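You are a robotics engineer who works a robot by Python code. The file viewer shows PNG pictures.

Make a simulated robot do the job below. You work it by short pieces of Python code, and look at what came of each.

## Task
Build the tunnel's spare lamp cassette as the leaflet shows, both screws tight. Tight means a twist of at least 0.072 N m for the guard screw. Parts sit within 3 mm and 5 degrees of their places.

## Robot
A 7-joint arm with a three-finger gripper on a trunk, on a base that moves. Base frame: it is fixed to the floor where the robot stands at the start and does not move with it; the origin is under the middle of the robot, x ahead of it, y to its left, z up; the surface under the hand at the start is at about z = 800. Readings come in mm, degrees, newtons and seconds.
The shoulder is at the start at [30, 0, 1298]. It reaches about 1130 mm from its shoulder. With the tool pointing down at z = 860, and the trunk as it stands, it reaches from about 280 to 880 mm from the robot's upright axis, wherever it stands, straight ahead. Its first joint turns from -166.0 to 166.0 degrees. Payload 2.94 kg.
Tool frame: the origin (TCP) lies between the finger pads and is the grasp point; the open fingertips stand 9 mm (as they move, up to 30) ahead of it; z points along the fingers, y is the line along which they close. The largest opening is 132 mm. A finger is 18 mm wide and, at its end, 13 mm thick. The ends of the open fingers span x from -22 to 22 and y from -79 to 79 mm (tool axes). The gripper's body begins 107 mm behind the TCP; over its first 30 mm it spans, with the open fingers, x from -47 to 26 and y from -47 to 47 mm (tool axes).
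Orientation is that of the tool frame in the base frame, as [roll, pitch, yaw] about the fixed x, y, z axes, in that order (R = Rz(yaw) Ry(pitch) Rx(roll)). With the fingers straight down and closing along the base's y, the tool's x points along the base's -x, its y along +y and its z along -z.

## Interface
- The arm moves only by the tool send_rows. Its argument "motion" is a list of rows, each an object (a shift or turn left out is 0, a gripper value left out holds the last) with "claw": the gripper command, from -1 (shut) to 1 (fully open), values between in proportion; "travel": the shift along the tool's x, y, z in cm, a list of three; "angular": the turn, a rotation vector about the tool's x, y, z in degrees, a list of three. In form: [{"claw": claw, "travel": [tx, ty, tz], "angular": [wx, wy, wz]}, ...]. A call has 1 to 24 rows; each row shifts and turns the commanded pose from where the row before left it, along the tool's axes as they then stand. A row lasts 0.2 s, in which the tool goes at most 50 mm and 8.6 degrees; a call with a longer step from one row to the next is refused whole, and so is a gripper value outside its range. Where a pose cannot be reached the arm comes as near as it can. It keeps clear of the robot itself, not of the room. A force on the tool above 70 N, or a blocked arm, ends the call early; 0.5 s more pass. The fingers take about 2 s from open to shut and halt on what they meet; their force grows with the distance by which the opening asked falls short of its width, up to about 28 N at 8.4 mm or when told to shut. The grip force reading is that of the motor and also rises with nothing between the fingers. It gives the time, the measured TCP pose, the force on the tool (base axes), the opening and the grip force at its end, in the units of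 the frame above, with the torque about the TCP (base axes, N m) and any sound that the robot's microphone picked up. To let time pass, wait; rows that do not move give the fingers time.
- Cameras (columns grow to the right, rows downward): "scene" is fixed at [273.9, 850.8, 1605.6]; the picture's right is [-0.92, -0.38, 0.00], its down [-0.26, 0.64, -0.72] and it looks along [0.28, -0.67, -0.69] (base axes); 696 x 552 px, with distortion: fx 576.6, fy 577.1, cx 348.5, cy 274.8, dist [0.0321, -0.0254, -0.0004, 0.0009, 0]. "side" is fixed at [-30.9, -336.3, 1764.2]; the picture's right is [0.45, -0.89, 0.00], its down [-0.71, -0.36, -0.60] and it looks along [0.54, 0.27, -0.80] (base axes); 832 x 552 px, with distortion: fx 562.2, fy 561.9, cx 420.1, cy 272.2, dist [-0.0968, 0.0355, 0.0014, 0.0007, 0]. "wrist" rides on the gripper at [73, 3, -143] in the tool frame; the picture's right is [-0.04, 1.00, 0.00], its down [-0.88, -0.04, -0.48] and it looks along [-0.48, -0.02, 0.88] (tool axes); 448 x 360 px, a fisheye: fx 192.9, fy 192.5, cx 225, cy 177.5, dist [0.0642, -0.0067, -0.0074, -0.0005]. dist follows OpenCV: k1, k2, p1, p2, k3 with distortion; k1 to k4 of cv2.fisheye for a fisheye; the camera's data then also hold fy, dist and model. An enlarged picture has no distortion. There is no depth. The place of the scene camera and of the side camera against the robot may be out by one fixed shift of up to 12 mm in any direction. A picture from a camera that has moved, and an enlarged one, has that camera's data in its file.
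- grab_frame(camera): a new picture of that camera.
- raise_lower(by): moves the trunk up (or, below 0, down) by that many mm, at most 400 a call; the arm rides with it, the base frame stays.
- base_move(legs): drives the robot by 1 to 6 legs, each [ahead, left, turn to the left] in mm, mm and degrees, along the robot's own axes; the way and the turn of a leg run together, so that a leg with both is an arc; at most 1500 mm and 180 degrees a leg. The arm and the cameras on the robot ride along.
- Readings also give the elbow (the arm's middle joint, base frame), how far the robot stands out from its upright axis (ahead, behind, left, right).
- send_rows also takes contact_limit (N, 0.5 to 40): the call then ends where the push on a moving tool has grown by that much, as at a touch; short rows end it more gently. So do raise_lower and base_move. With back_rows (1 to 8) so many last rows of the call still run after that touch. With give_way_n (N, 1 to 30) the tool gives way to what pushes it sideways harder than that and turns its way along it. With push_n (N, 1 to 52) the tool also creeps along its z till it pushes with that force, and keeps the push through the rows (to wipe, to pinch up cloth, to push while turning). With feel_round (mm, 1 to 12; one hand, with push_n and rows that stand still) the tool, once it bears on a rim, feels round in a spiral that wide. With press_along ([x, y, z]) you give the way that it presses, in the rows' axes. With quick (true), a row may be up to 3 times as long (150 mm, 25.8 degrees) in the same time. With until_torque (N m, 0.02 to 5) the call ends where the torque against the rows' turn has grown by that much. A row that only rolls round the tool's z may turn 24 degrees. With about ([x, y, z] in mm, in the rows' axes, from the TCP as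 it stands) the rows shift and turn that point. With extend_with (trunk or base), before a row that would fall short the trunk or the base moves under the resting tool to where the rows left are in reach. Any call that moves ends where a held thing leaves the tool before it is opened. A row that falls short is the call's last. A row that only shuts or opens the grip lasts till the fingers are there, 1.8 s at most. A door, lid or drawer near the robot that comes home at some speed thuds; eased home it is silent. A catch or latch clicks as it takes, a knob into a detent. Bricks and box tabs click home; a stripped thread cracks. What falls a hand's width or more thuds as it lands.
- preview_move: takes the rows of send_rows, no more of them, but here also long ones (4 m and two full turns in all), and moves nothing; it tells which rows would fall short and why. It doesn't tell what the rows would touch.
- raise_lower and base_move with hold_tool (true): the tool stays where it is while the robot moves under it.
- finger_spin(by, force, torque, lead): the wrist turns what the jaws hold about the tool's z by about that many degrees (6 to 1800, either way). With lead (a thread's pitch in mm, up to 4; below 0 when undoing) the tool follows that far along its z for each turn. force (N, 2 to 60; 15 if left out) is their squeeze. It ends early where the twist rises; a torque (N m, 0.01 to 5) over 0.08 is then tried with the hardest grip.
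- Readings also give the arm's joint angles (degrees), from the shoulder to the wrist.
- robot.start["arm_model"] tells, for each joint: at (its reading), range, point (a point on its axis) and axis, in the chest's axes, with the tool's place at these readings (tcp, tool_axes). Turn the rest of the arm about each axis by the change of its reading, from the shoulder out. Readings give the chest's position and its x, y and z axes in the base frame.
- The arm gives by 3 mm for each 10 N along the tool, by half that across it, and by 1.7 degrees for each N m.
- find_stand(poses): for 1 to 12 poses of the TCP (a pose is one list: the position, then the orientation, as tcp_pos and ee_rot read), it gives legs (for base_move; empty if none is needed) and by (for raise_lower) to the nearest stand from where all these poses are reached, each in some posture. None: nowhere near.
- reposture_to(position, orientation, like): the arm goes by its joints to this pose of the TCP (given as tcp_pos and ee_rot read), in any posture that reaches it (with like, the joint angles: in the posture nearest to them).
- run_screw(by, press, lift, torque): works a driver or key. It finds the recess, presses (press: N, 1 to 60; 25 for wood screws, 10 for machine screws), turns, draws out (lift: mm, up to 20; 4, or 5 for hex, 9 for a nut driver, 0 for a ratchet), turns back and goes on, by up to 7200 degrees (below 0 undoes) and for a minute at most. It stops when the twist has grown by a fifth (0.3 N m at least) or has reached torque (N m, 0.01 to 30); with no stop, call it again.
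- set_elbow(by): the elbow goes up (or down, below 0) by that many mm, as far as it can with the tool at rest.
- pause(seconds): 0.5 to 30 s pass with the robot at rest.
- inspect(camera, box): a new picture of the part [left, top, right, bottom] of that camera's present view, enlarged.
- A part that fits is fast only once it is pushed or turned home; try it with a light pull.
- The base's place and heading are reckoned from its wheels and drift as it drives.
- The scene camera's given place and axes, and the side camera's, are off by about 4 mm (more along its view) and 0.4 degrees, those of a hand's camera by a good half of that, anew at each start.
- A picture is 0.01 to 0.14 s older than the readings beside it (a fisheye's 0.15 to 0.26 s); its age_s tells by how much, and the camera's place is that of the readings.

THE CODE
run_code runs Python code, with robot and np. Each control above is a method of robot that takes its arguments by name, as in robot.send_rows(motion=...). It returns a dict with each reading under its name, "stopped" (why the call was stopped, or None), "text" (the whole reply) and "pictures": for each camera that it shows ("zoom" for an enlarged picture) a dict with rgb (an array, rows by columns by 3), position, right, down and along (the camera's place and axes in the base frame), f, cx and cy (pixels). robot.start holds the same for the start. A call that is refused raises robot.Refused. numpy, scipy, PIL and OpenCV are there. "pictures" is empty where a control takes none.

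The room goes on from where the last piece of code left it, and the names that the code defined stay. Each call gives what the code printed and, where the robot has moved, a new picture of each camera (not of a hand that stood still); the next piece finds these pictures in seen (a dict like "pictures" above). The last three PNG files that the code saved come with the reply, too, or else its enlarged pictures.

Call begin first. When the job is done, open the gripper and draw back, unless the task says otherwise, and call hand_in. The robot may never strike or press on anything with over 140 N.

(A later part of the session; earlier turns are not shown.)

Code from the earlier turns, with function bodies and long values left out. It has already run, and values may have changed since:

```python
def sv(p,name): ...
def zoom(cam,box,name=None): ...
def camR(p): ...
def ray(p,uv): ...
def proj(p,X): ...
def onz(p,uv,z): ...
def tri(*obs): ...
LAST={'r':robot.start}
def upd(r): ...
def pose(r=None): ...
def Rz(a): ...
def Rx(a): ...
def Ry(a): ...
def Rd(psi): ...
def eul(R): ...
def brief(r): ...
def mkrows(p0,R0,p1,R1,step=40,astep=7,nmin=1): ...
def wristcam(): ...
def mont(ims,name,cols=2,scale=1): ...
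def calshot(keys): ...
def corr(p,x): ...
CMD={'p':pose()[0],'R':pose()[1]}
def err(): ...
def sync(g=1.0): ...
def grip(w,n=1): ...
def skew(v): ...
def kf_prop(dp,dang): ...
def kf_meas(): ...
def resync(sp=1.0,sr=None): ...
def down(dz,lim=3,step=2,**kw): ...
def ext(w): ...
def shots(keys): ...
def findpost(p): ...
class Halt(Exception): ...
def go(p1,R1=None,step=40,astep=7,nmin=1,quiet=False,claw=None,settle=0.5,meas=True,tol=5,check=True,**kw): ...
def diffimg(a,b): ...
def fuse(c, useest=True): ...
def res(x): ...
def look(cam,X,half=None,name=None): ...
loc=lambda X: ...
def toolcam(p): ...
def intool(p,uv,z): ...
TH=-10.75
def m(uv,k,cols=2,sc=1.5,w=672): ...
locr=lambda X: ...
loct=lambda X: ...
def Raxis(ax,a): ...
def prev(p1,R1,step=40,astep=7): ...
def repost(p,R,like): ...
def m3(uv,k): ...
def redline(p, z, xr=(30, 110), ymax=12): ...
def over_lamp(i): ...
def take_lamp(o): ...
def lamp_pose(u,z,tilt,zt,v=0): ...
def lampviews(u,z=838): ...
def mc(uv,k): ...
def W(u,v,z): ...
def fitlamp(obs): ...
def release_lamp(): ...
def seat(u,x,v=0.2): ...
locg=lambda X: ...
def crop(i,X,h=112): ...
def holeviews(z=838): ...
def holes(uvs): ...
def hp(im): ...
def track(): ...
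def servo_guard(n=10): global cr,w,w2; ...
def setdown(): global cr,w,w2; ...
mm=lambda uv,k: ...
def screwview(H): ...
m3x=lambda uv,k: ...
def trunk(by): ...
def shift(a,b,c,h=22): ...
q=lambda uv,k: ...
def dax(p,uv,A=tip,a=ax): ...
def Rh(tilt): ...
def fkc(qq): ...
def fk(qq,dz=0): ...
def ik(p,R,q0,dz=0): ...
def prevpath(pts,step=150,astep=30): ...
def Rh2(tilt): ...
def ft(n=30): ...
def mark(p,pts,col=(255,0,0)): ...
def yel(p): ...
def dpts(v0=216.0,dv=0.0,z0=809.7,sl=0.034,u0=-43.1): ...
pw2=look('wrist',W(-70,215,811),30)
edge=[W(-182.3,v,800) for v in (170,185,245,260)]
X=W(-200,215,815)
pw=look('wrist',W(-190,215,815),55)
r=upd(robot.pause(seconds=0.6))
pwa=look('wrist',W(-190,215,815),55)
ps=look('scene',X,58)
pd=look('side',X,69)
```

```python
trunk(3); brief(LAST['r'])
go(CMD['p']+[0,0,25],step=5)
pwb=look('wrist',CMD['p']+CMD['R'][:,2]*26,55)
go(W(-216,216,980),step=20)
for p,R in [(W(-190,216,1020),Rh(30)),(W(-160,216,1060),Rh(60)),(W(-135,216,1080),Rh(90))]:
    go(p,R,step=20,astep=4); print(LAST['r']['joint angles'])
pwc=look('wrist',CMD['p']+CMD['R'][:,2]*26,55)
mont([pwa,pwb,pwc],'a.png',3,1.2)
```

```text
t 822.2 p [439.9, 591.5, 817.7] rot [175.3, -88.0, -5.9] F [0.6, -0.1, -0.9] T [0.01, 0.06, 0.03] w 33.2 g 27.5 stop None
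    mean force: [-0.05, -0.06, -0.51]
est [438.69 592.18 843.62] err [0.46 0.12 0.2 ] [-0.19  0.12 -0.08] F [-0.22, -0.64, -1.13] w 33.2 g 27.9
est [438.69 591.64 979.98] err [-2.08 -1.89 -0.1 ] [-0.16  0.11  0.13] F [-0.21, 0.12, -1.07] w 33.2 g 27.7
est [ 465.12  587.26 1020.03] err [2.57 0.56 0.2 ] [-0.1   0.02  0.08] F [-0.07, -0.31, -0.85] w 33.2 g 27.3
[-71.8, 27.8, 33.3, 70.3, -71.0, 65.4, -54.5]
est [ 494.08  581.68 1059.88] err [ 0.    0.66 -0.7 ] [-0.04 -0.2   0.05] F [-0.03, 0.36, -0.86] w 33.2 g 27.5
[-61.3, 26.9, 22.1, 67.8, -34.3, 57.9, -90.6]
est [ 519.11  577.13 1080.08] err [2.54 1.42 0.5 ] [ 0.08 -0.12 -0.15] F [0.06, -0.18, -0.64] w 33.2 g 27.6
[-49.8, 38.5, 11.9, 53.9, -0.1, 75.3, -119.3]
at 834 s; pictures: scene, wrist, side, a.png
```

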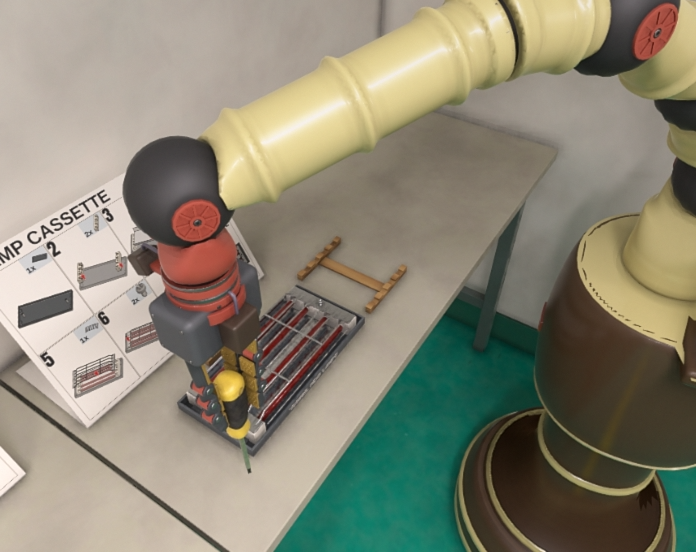

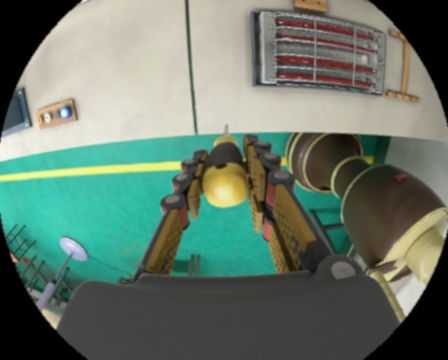

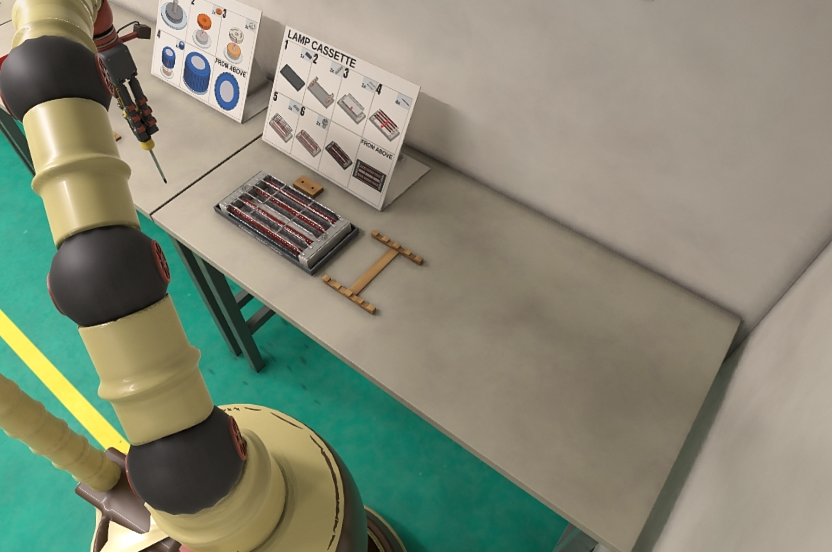

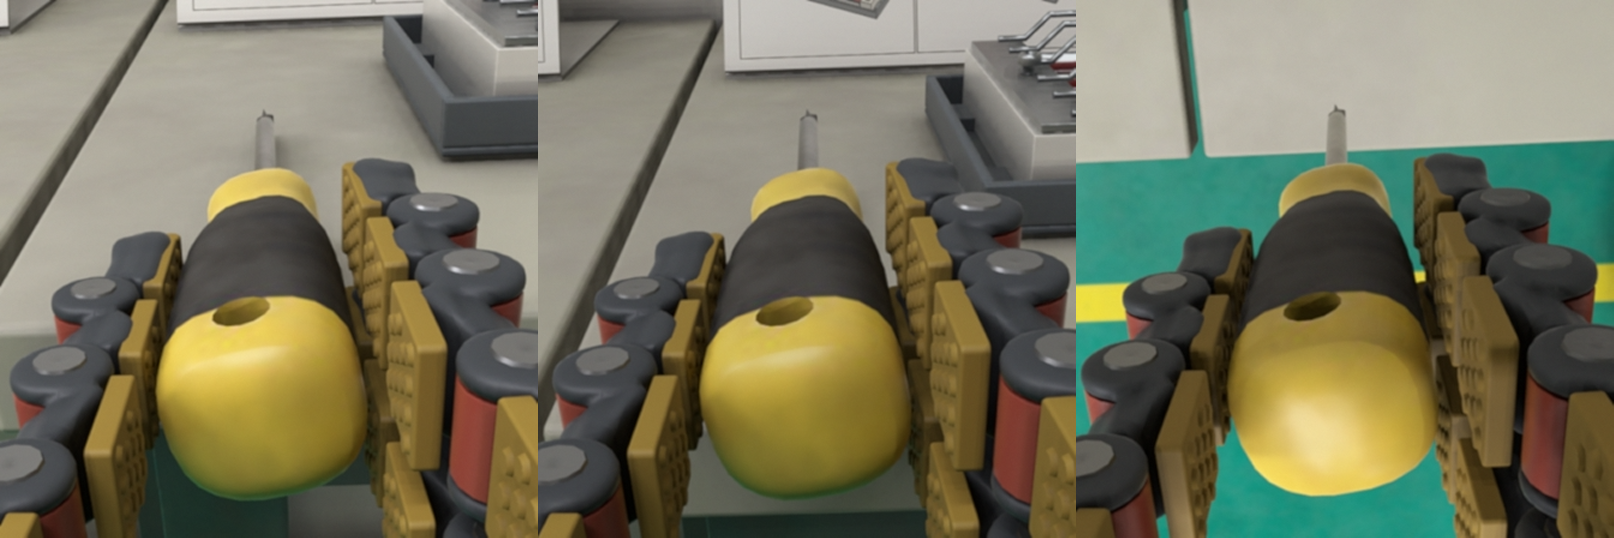

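```python
trunk(110); resync(1.0)
SL=np.array([634.9,468.1,845.4]); LT=173.4
go([SL[0],SL[1],SL[2]+LT+70],step=25)
go([SL[0],SL[1],SL[2]+LT+25],step=10)
print(LAST['r']['joint angles'])
ims=[]; EST=[]
for psi in (180,90,0,-90):
    go(CMD['p'],Rd(TH+psi))
    X=SL+[0,0,14]
    ims.append(crop(look('scene',X,58),X,84)); ims.append(crop(look('side',X,69),X,84))
    ps_=[pose()]
    EST.append((CMD['p'].copy(),CMD['R'].copy(),ps_[0]))
mont(ims,'a.png',4,2.5)
print(LAST['r']['joint angles'])
```

```text
est [ 633.61  467.12 1090.54] err [-2.  -1.5  2.7] [ 0.   -0.   -0.04] F [0.29, -0.16, -0.69] w 33.2 g 27.0
est [ 634.9   468.14 1043.72] err [ 0.   0.1 -0.2] [ 0.01  0.   -0.03] F [0.18, -0.11, -0.65] w 33.2 g 27.1
[-37.7, 44.0, 17.4, 56.1, 0.0, 62.1, -131.5]
est [ 634.87  468.13 1043.71] err [-0.1  -0.04 -0.02] [-0.    0.   -0.05] F [0.15, 0.09, -0.9] w 33.2 g 27.5
est [ 635.5   468.09 1043.87] err [ 1.93 -0.13  0.49] [-0.04  0.31  0.05] F [-0.13, 0.14, -0.47] w 33.2 g 27.4
est [ 635.71  467.61 1043.81] err [ 0.6  -1.39 -0.17] [ 0.08 -0.12  0.05] F [-0.23, 0.2, -0.81] w 33.2 g 27.6
est [ 636.1   467.92 1043.77] err [ 1.09  0.89 -0.11] [0.02 0.1  0.25] F [0.05, 0.12, -0.76] w 33.2 g 27.3
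[-37.6, 43.9, 17.5, 56.0, 0.1, 62.3, 138.1]
at 853 s; pictures: scene, wrist, side, a.png
```

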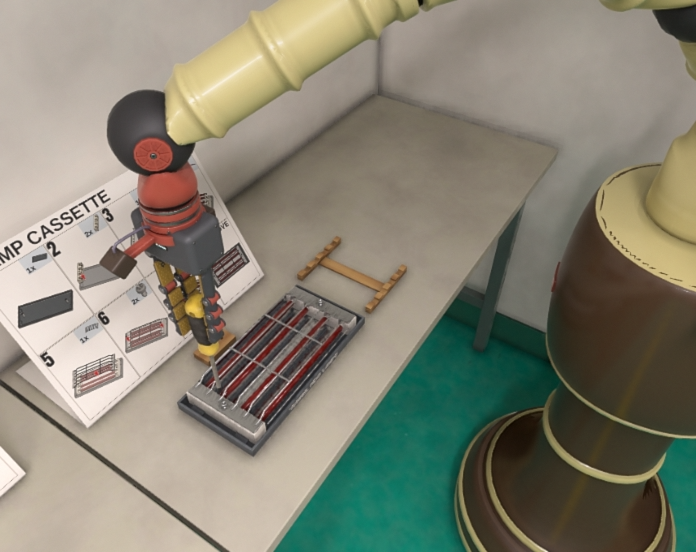

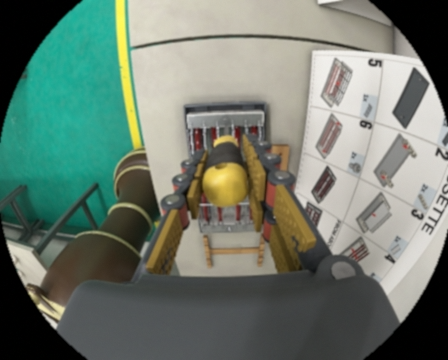

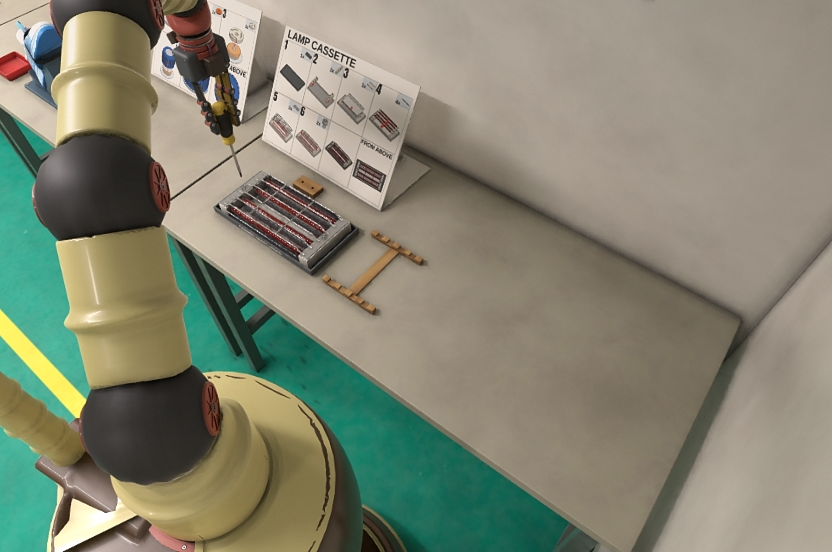

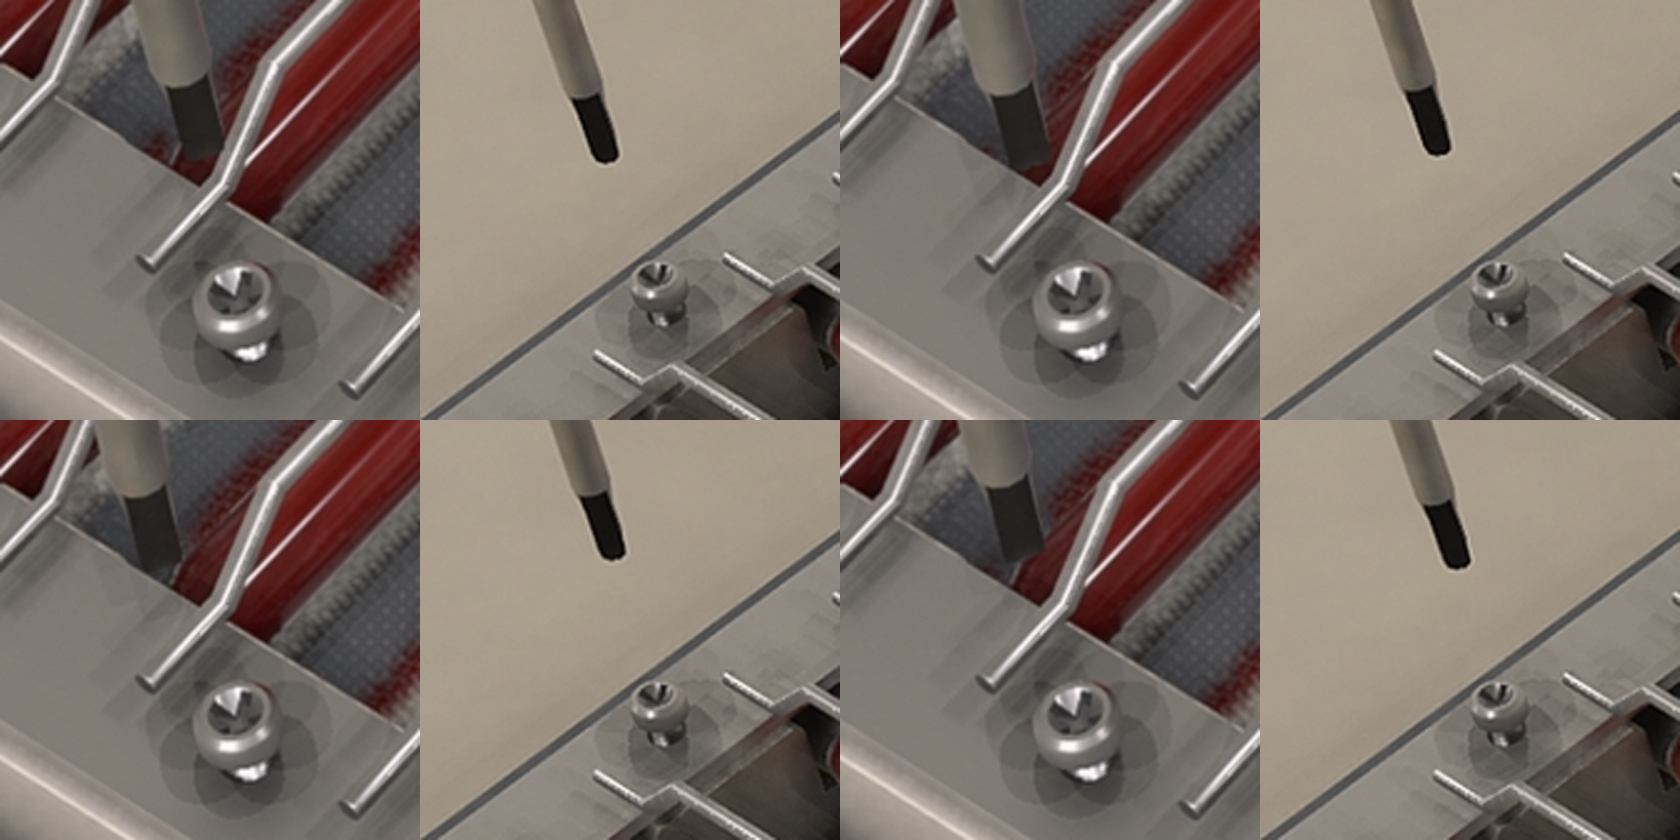

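```python
q4=lambda uv,k: m(uv,k,4,2.5,420)+0.2-0.5
sc=[(207,157),(1027,166),(160,568),(1025,555)]; sd=[(608,163),(1439,155),(615,560),(1459,568)]
head,e=tri((ims[0],q4((235,291),0)),(ims[1],q4((654,274),1))); print('head',head,e)
A=[];b=[]
for i in range(4):
    t,e=tri((ims[2*i],q4(sc[i],2*i)),(ims[2*i+1],q4(sd[i],2*i+1))); p,R,_=EST[i]
    print(t,e,'rel head',t-head,'in tool',R.T@(t-p))
    A.append(np.c_[np.eye(2),Rd(TH+(180,90,0,-90)[i])[:2,:2]]); b.append(t[:2])
s=np.linalg.lstsq(np.vstack(A),np.concatenate(b),rcond=None); print('axis',s[0][:2],'ecc tool',s[0][2:],'res',np.vstack(A)@s[0]-np.concatenate(b))
```

```text
head [634.65 468.07 845.68] [0.28, 0.28]
[633.55 468.31 870.73] [0.31, 0.31] rel head [-1.1   0.24 25.05] in tool [ -1.33   0.07 172.99]
[634.35 470.38 871.21] [0.07, 0.07] rel head [-0.3   2.31 25.53] in tool [ -2.09   1.42 172.67]
[637.84 469.78 871.67] [0.12, 0.12] rel head [ 3.19  1.71 26.  ] in tool [ -1.63   2.47 172.14]
[636.2  467.65 872.11] [0.2, 0.2] rel head [ 1.55 -0.42 26.43] in tool [ -0.25   0.23 171.66]
axis [635.49 469.03] ecc tool [-1.57  1.14] res [ 0.18 -0.11  0.31  0.41 -0.6   0.08  0.11 -0.38]
at 853 s; pictures: none, as the robot has not moved
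```

```python
go(CMD['p'],Rd(TH)); go(CMD['p'],Rd(TH+90))
SL=head.copy()
go(CMD['p']+[0.0,-2.2,-19.5],step=4,contact_limit=3)
def tipviews(H,name='a.png'):
    X=H+[0,0,3]
    v=[crop(look('scene',X,58),X,56),crop(look('side',X,69),X,56)]
    mont(v,name,2,6); return v
q6=lambda uv,k: m(uv,k,2,6,672)+1/12-0.5
TV=tipviews(SL)
```

```text
est [ 636.28  468.02 1043.64] err [ 0.5   0.28 -0.37] [-0.18  0.14  0.05] F [0.21, -0.45, -0.53] w 33.2 g 27.4
est [ 636.36  467.91 1043.55] err [ 0.22 -0.32 -0.24] [0.04 0.2  0.15] F [-0.04, 0.17, -0.64] w 33.2 g 27.5
est [ 636.47  466.08 1024.44] err [0.44 1.39 1.45] [0.01 0.05 0.01] F [0.17, 0.27, -0.64] w 33.2 g 27.8
at 862 s; pictures: scene, wrist, side, a.png
```

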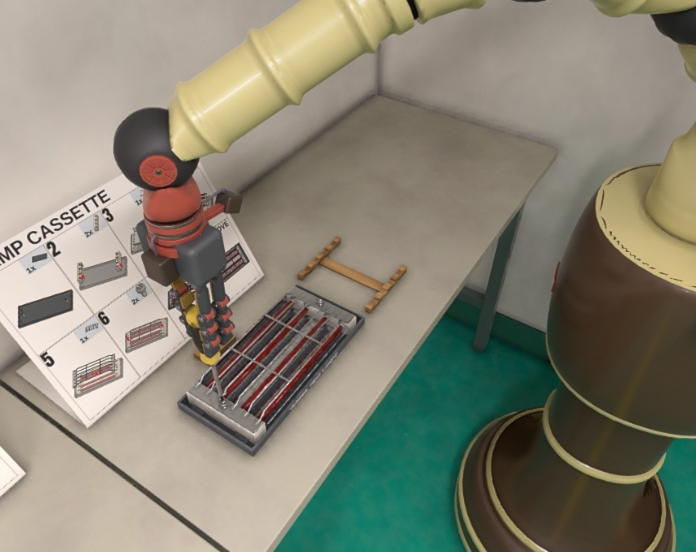

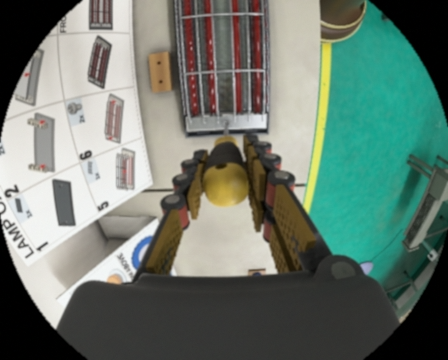

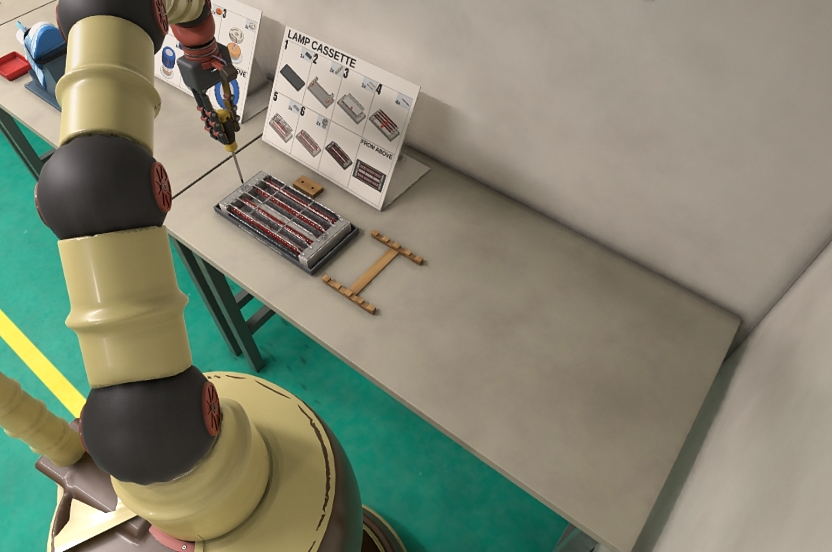

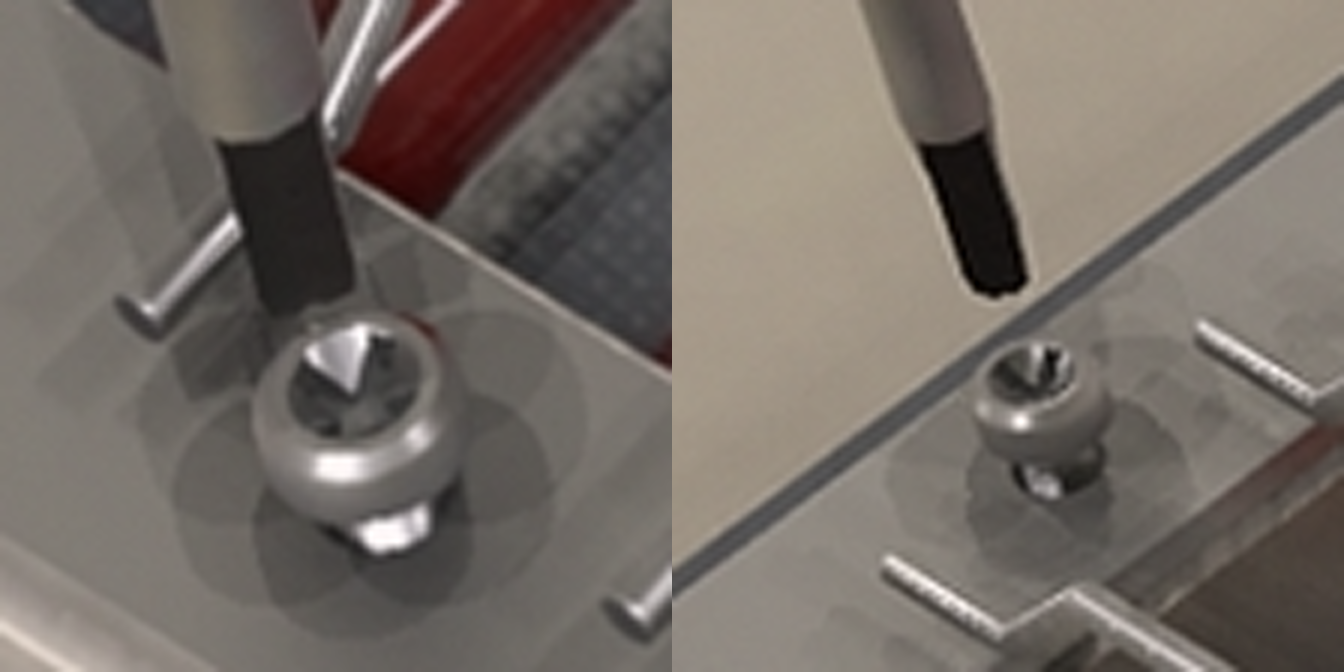

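```python
def T2(a,b): 
    X,e=tri((TV[0],q6(a,0)),(TV[1],q6(b,1))); return X,e
hd,e=T2((354,381),(1032,370)); print('head',hd,e)
t,e=T2((313,305),(1002,293)); print('tip',t,e,t-hd)
```

```text
head [634.78 467.93 845.65] [0.31, 0.31]
tip [635.22 468.65 852.09] [0.25, 0.25] [0.45 0.72 6.44]
at 862 s; pictures: none, as the robot has not moved
```

```python
go(CMD['p']+[-0.4,-0.7,-1.0],meas=False)
START_L=(CMD['p'].copy(),CMD['R'].copy())
r=upd(robot.run_screw(by=720,press=10,lift=4,torque=0.1)); print(r['text'])
resync(1.0,0.2)
TV=tipviews(SL)
```

```text
est [ 636.07  465.38 1023.44] err [ 1.23 -0.88 -0.64] [0.   0.04 0.01] F [0.24, -0.23, -0.84] w 33.2 g 27.3
t: 923.9
tcp_pos: [634.2, 465.9, 1018.4]
ee_rot: [-180.0, -0.3, 92.4]
force: [-0.7, -0.1, -0.9]
wrist_torque: [-0.01, -0.01, 0.01]
gripper_width: 32.8
grasp_force: 27.4
joint angles: [-37.5, 44.4, 18.9, 56.8, 0.4, 59.4, 124.9]
elbow: [326.2, 226.3, 1464.1]
trunk travel left (down, up): [-304.0, 236.0]
robot x, y, heading: [-1.4, 3.9, -0.1]
stands out: [698.0, 270.0, 560.0, 270.0]
chest position: [7.8, 5.9, 1240.4]
chest axes: [[1.0, 0.0, -0.0055], [0.0, 1.0, -0.0048], [0.0055, 0.0048, 1.0]]
turned: 565.0
at 924 s; pictures: scene, wrist, side, a.png
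```

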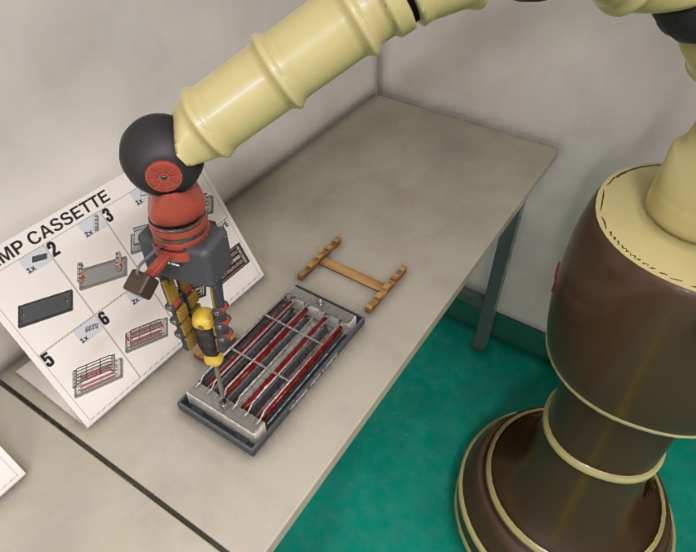

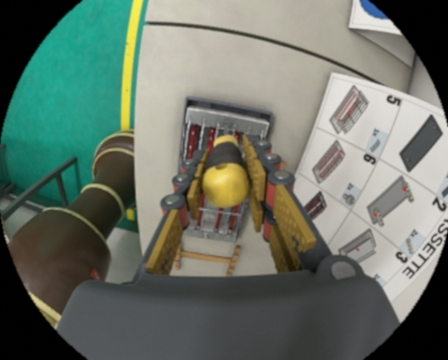

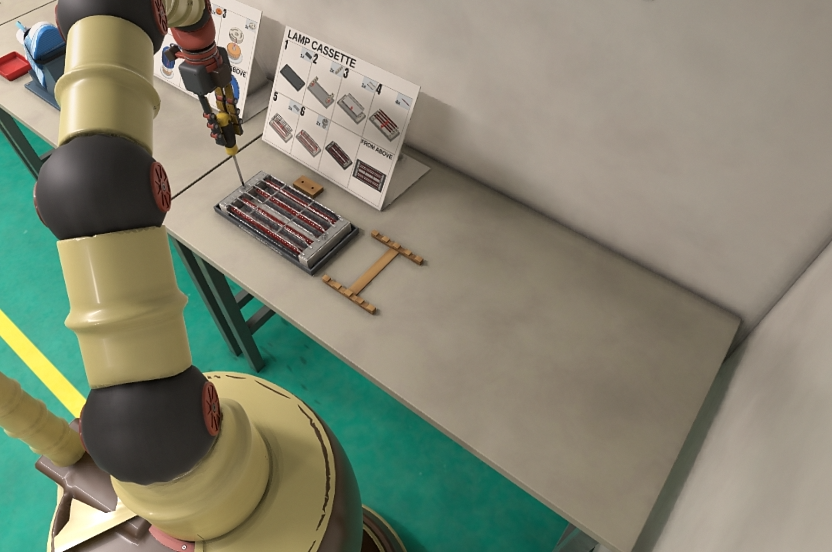

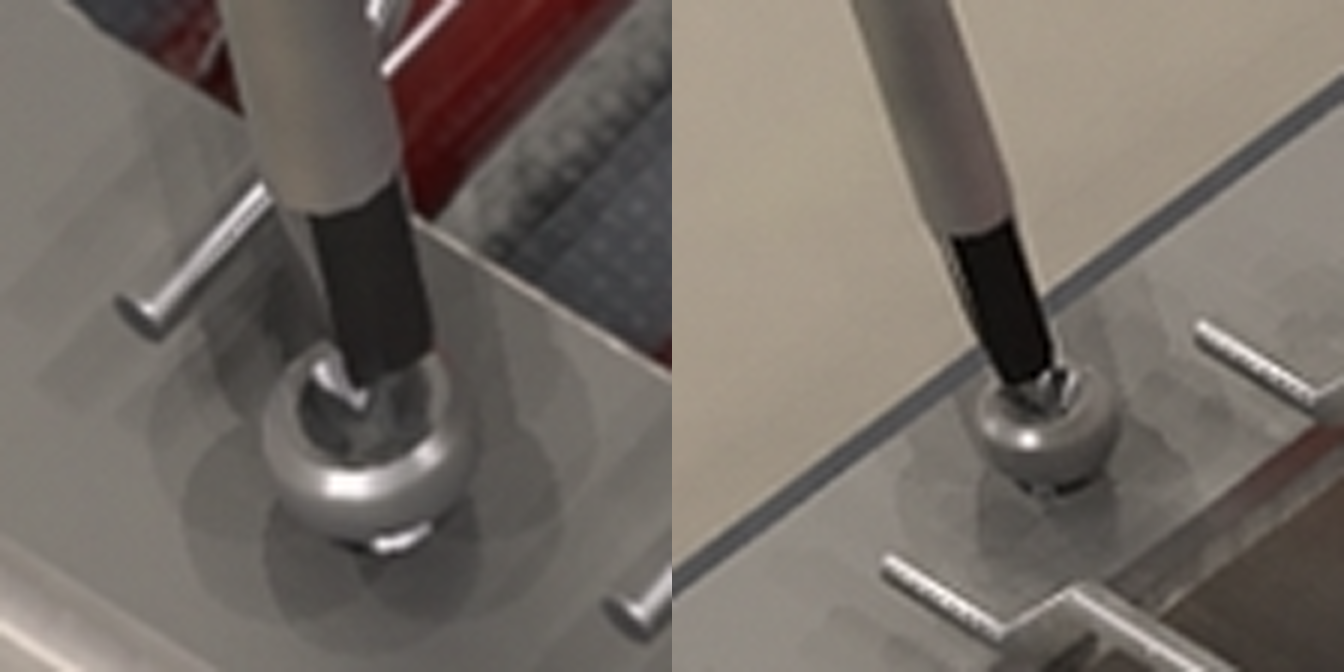

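```python
hd,e=T2((364,402),(1040,390)); print('head',hd,e)
t,e=T2((396,374),(1030,380)); print('tip',t,e,t-hd)
d=hd+[0,0,4.5]-t; print(d)
go(CMD['p']+[0,0,d[2]],meas=False,quiet=True); go(CMD['p']+[d[0],d[1],0],meas=False)
TV=tipviews(SL)
```

```text
head [634.69 467.78 843.91] [0.34, 0.34]
tip [633.36 467.05 846.06] [0.55, 0.55] [-1.34 -0.73  2.14]
[1.34 0.73 2.36]
est [ 635.54  466.63 1020.76] err [-1.74  0.77  0.54] [0. 0. 0.] F [-0.23, -0.18, -1.01] w 32.8 g 27.5
at 926 s; pictures: scene, wrist, side, a.png
```

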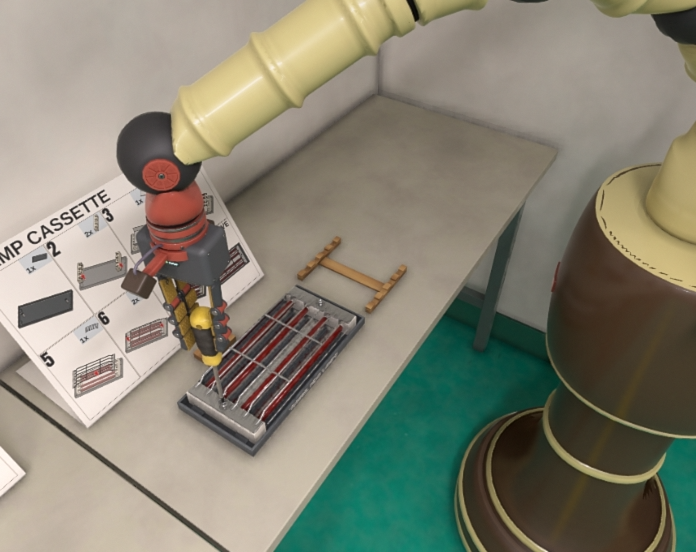

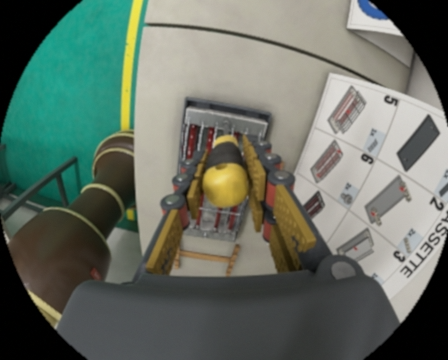

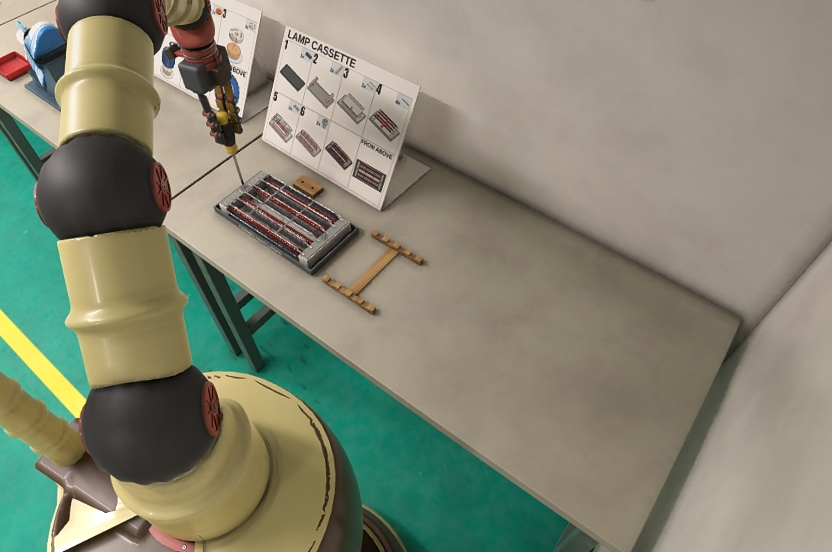

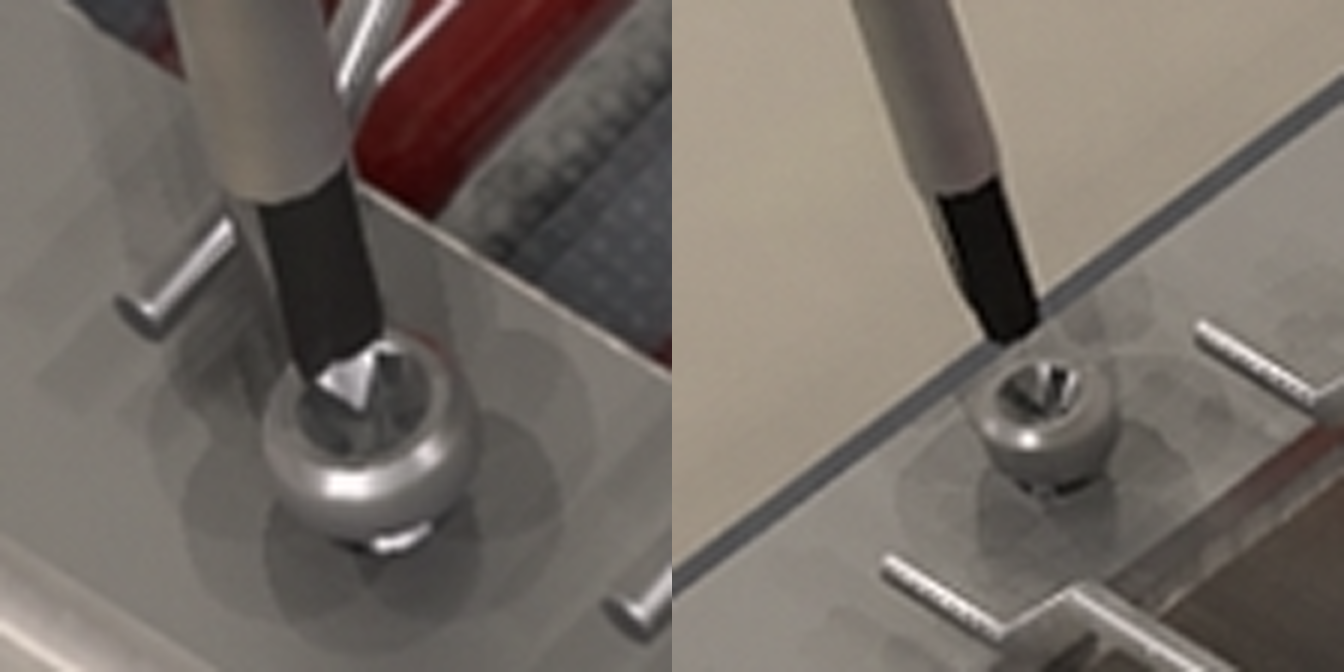

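```python
t,e=T2((345,360),(1017,335)); print('tip',t,e,t-hd)
r=upd(robot.run_screw(by=2000,press=10,lift=4,torque=0.1)); print(r['text'])
resync(1.0,0.2)
TV=tipviews(SL)
```

```text
tip [634.7  468.44 848.36] [0.61, 0.61] [0.01 0.67 4.45]
t: 974.5
tcp_pos: [635.2, 467.1, 1016.6]
ee_rot: [-179.6, -0.3, 82.3]
force: [-0.3, -0.6, -1.3]
wrist_torque: [0.02, -0.02, -0.01]
gripper_width: 32.8
grasp_force: 27.5
joint angles: [-37.5, 44.8, 18.7, 56.5, 0.4, 59.6, 135.0]
elbow: [330.9, 229.7, 1462.6]
trunk travel left (down, up): [-304.0, 236.0]
robot x, y, heading: [-1.4, 3.9, -0.1]
stands out: [700.0, 270.0, 562.0, 270.0]
chest position: [8.0, 6.1, 1240.4]
chest axes: [[1.0, 0.0, -0.0057], [0.0, 1.0, -0.0049], [0.0057, 0.0049, 1.0]]
turned: 111.0
at 974 s; pictures: scene, wrist, side, a.png
```

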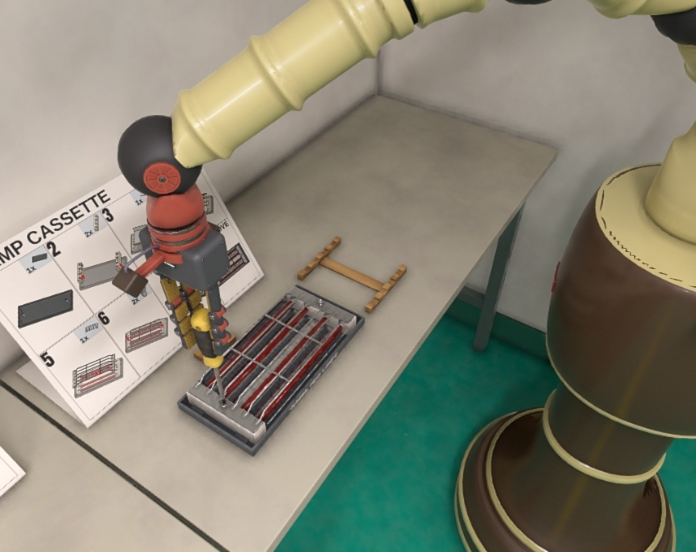

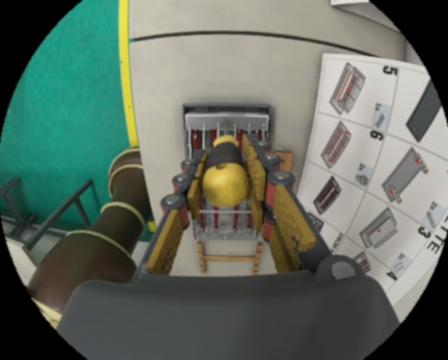

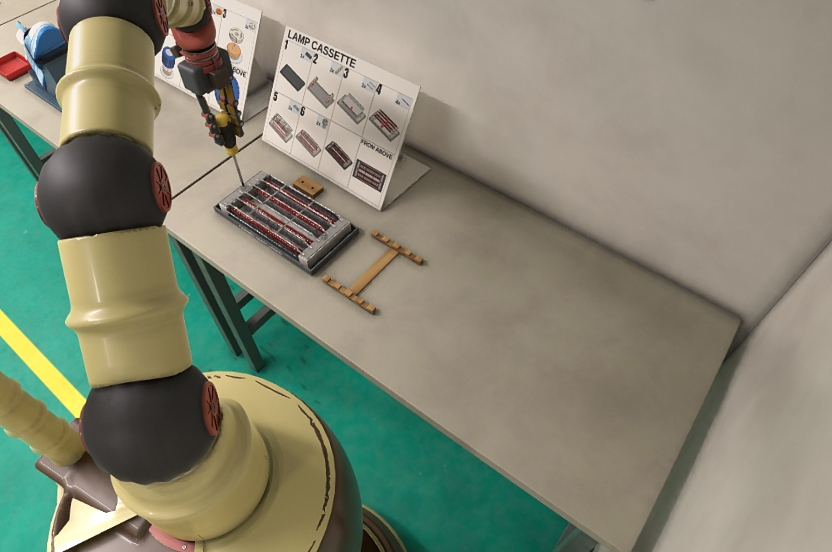

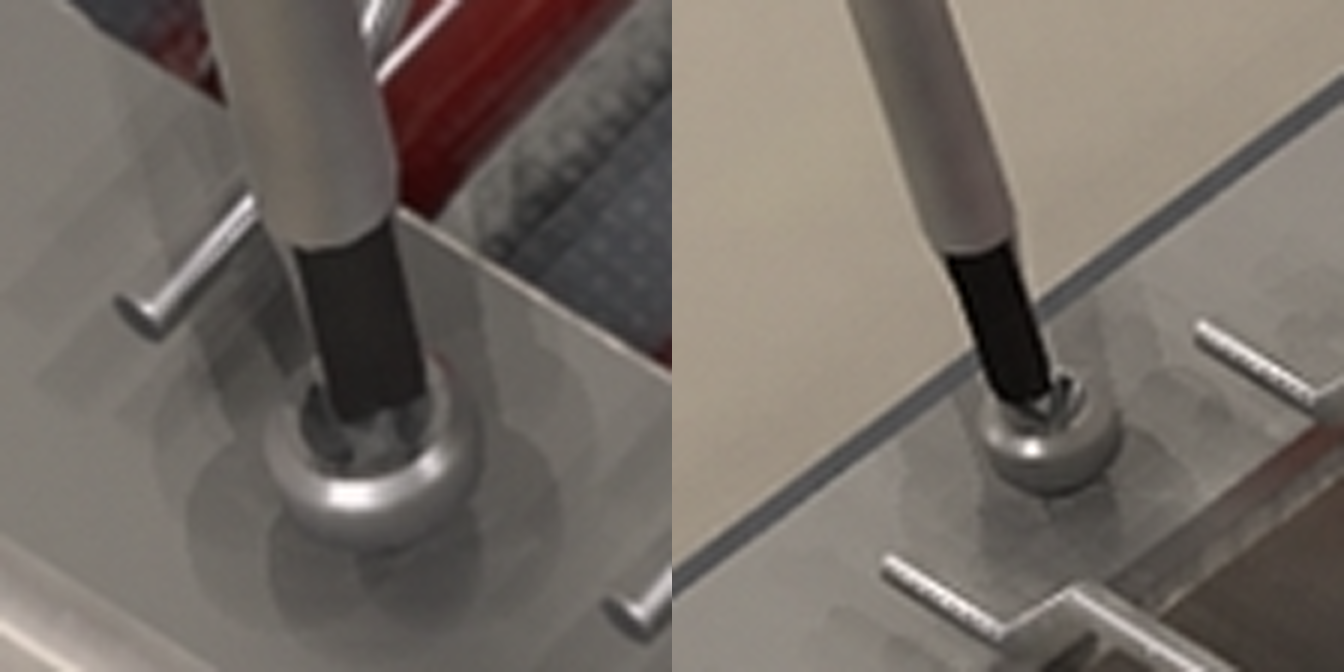

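```python
print(r['stopped'])
hd,e=T2((367,420),(1043,403)); print('head',hd,e)
t,e=T2((380,412),(1030,398)); print('tip',t,e,t-hd)
go(CMD['p']+[0,0,5],meas=False,quiet=True)
for psi in (0,90,170): go(CMD['p'],Rd(TH+psi))
print(LAST['r']['joint angles'])
TV=tipviews(SL)
```

```text
None
head [634.67 467.89 842.7 ] [0.33, 0.33]
tip [633.8  467.94 843.88] [0.34, 0.34] [-0.87  0.04  1.19]
est [ 635.19  466.34 1021.85] err [ 0.  -1.2  0.4] [-0.06 -0.29  0.05] F [0.06, 0.0, -1.17] w 32.8 g 27.1
est [ 634.92  466.32 1022.24] err [-0.59 -0.04  0.85] [ 0.02  0.1  -0.15] F [-0.11, 0.26, -0.98] w 32.8 g 26.8
est [ 634.99  466.81 1022.34] err [0.18 1.28 0.26] [-0.02  0.22 -0.05] F [0.24, -0.05, -1.18] w 32.8 g 27.2
[-37.6, 44.7, 18.5, 56.3, 0.1, 60.3, -121.7]
at 986 s; pictures: scene, wrist, side, a.png
```

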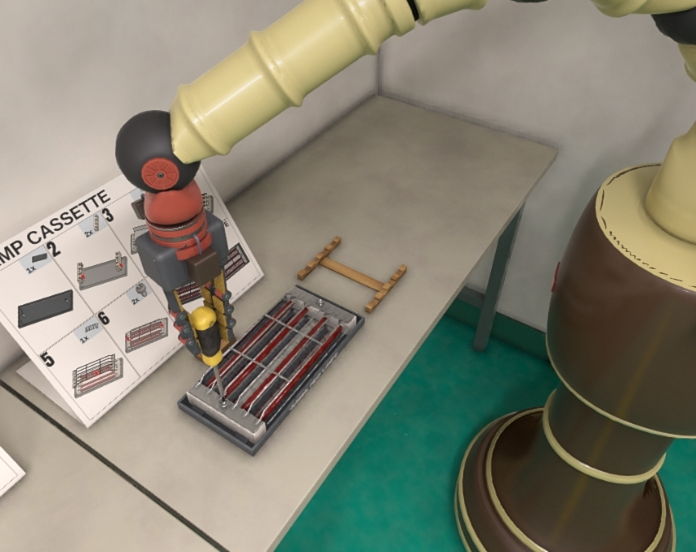

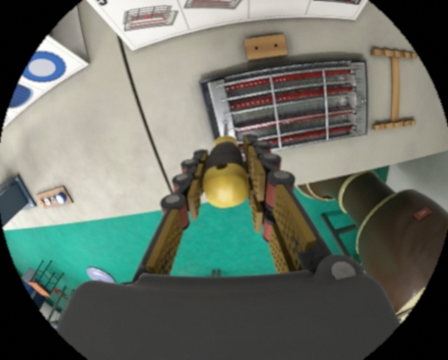

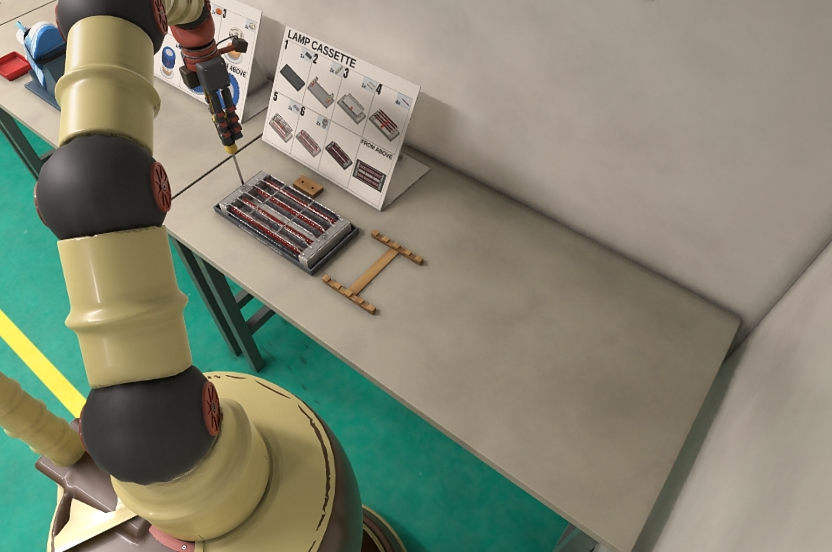

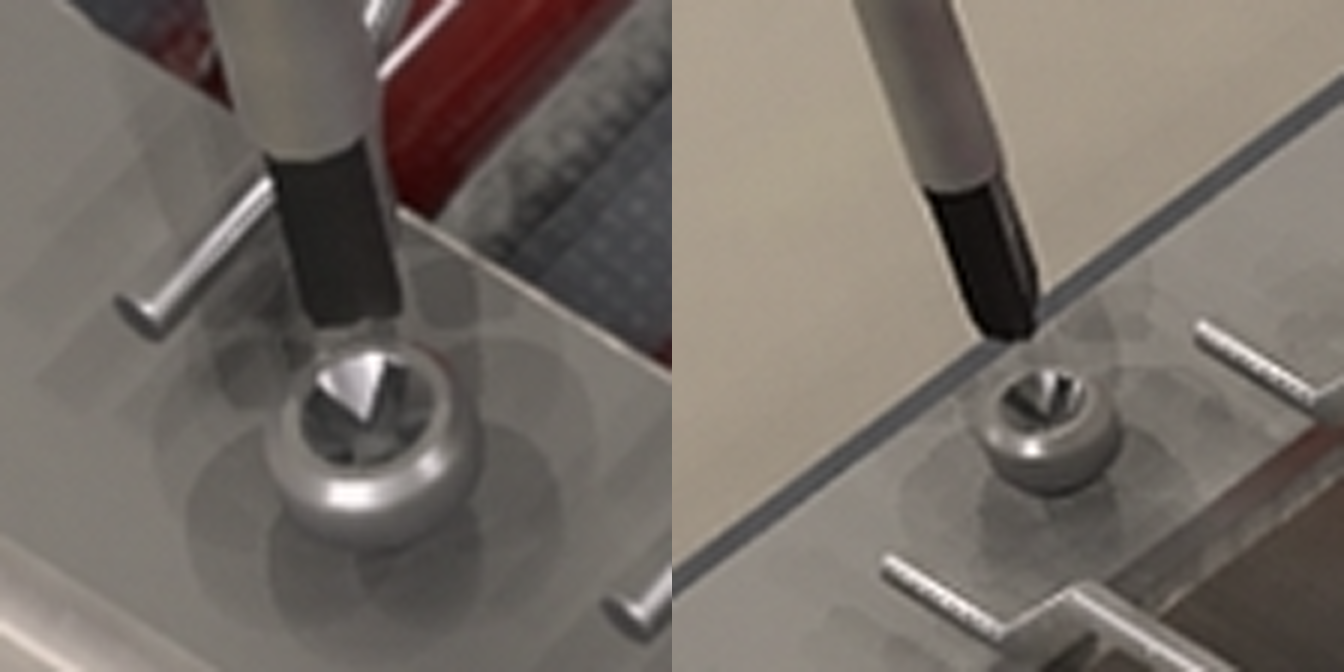

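```python
hd,e=T2((366,409),(1042,398)); print('head',hd,e)
t,e=T2((361,322),(1012,338)); print('tip',t,e,t-hd)
d=hd+[0,0,4.5]-t
go(CMD['p']+d,meas=False)
r=upd(robot.run_screw(by=2000,press=10,lift=4,torque=0.1)); print(r['text'])
resync(1.0,0.2)
TV=tipviews(SL)
```

```text
head [634.66 467.75 843.28] [0.28, 0.28]
tip [633.86 467.46 849.79] [0.13, 0.13] [-0.8  -0.29  6.5 ]
est [ 635.79  467.1  1020.34] err [-0.49 -0.1   0.76] [-0.01  0.15 -0.13] F [-0.12, -0.14, -0.63] w 32.8 g 27.3
t: 1038.6
tcp_pos: [636.5, 464.8, 1009.8]
ee_rot: [-179.5, 0.1, 97.5]
force: [-0.4, 0.0, 0.1]
wrist_torque: [0.03, 0.09, 0.02]
gripper_width: 32.8
grasp_force: 26.6
joint angles: [-37.5, 45.7, 18.6, 55.8, 0.2, 60.0, 119.9]
elbow: [331.9, 229.4, 1455.1]
trunk travel left (down, up): [-304.0, 236.0]
robot x, y, heading: [-1.4, 3.9, -0.1]
stands out: [702.0, 270.0, 562.0, 270.0]
chest position: [6.6, 6.4, 1238.8]
chest axes: [[1.0, 0.0, -0.0056], [0.0, 1.0, -0.0048], [0.0056, 0.0048, 1.0]]
turned: 791.0
stopped: the twist has grown
at 1039 s; pictures: scene, wrist, side, a.png
```

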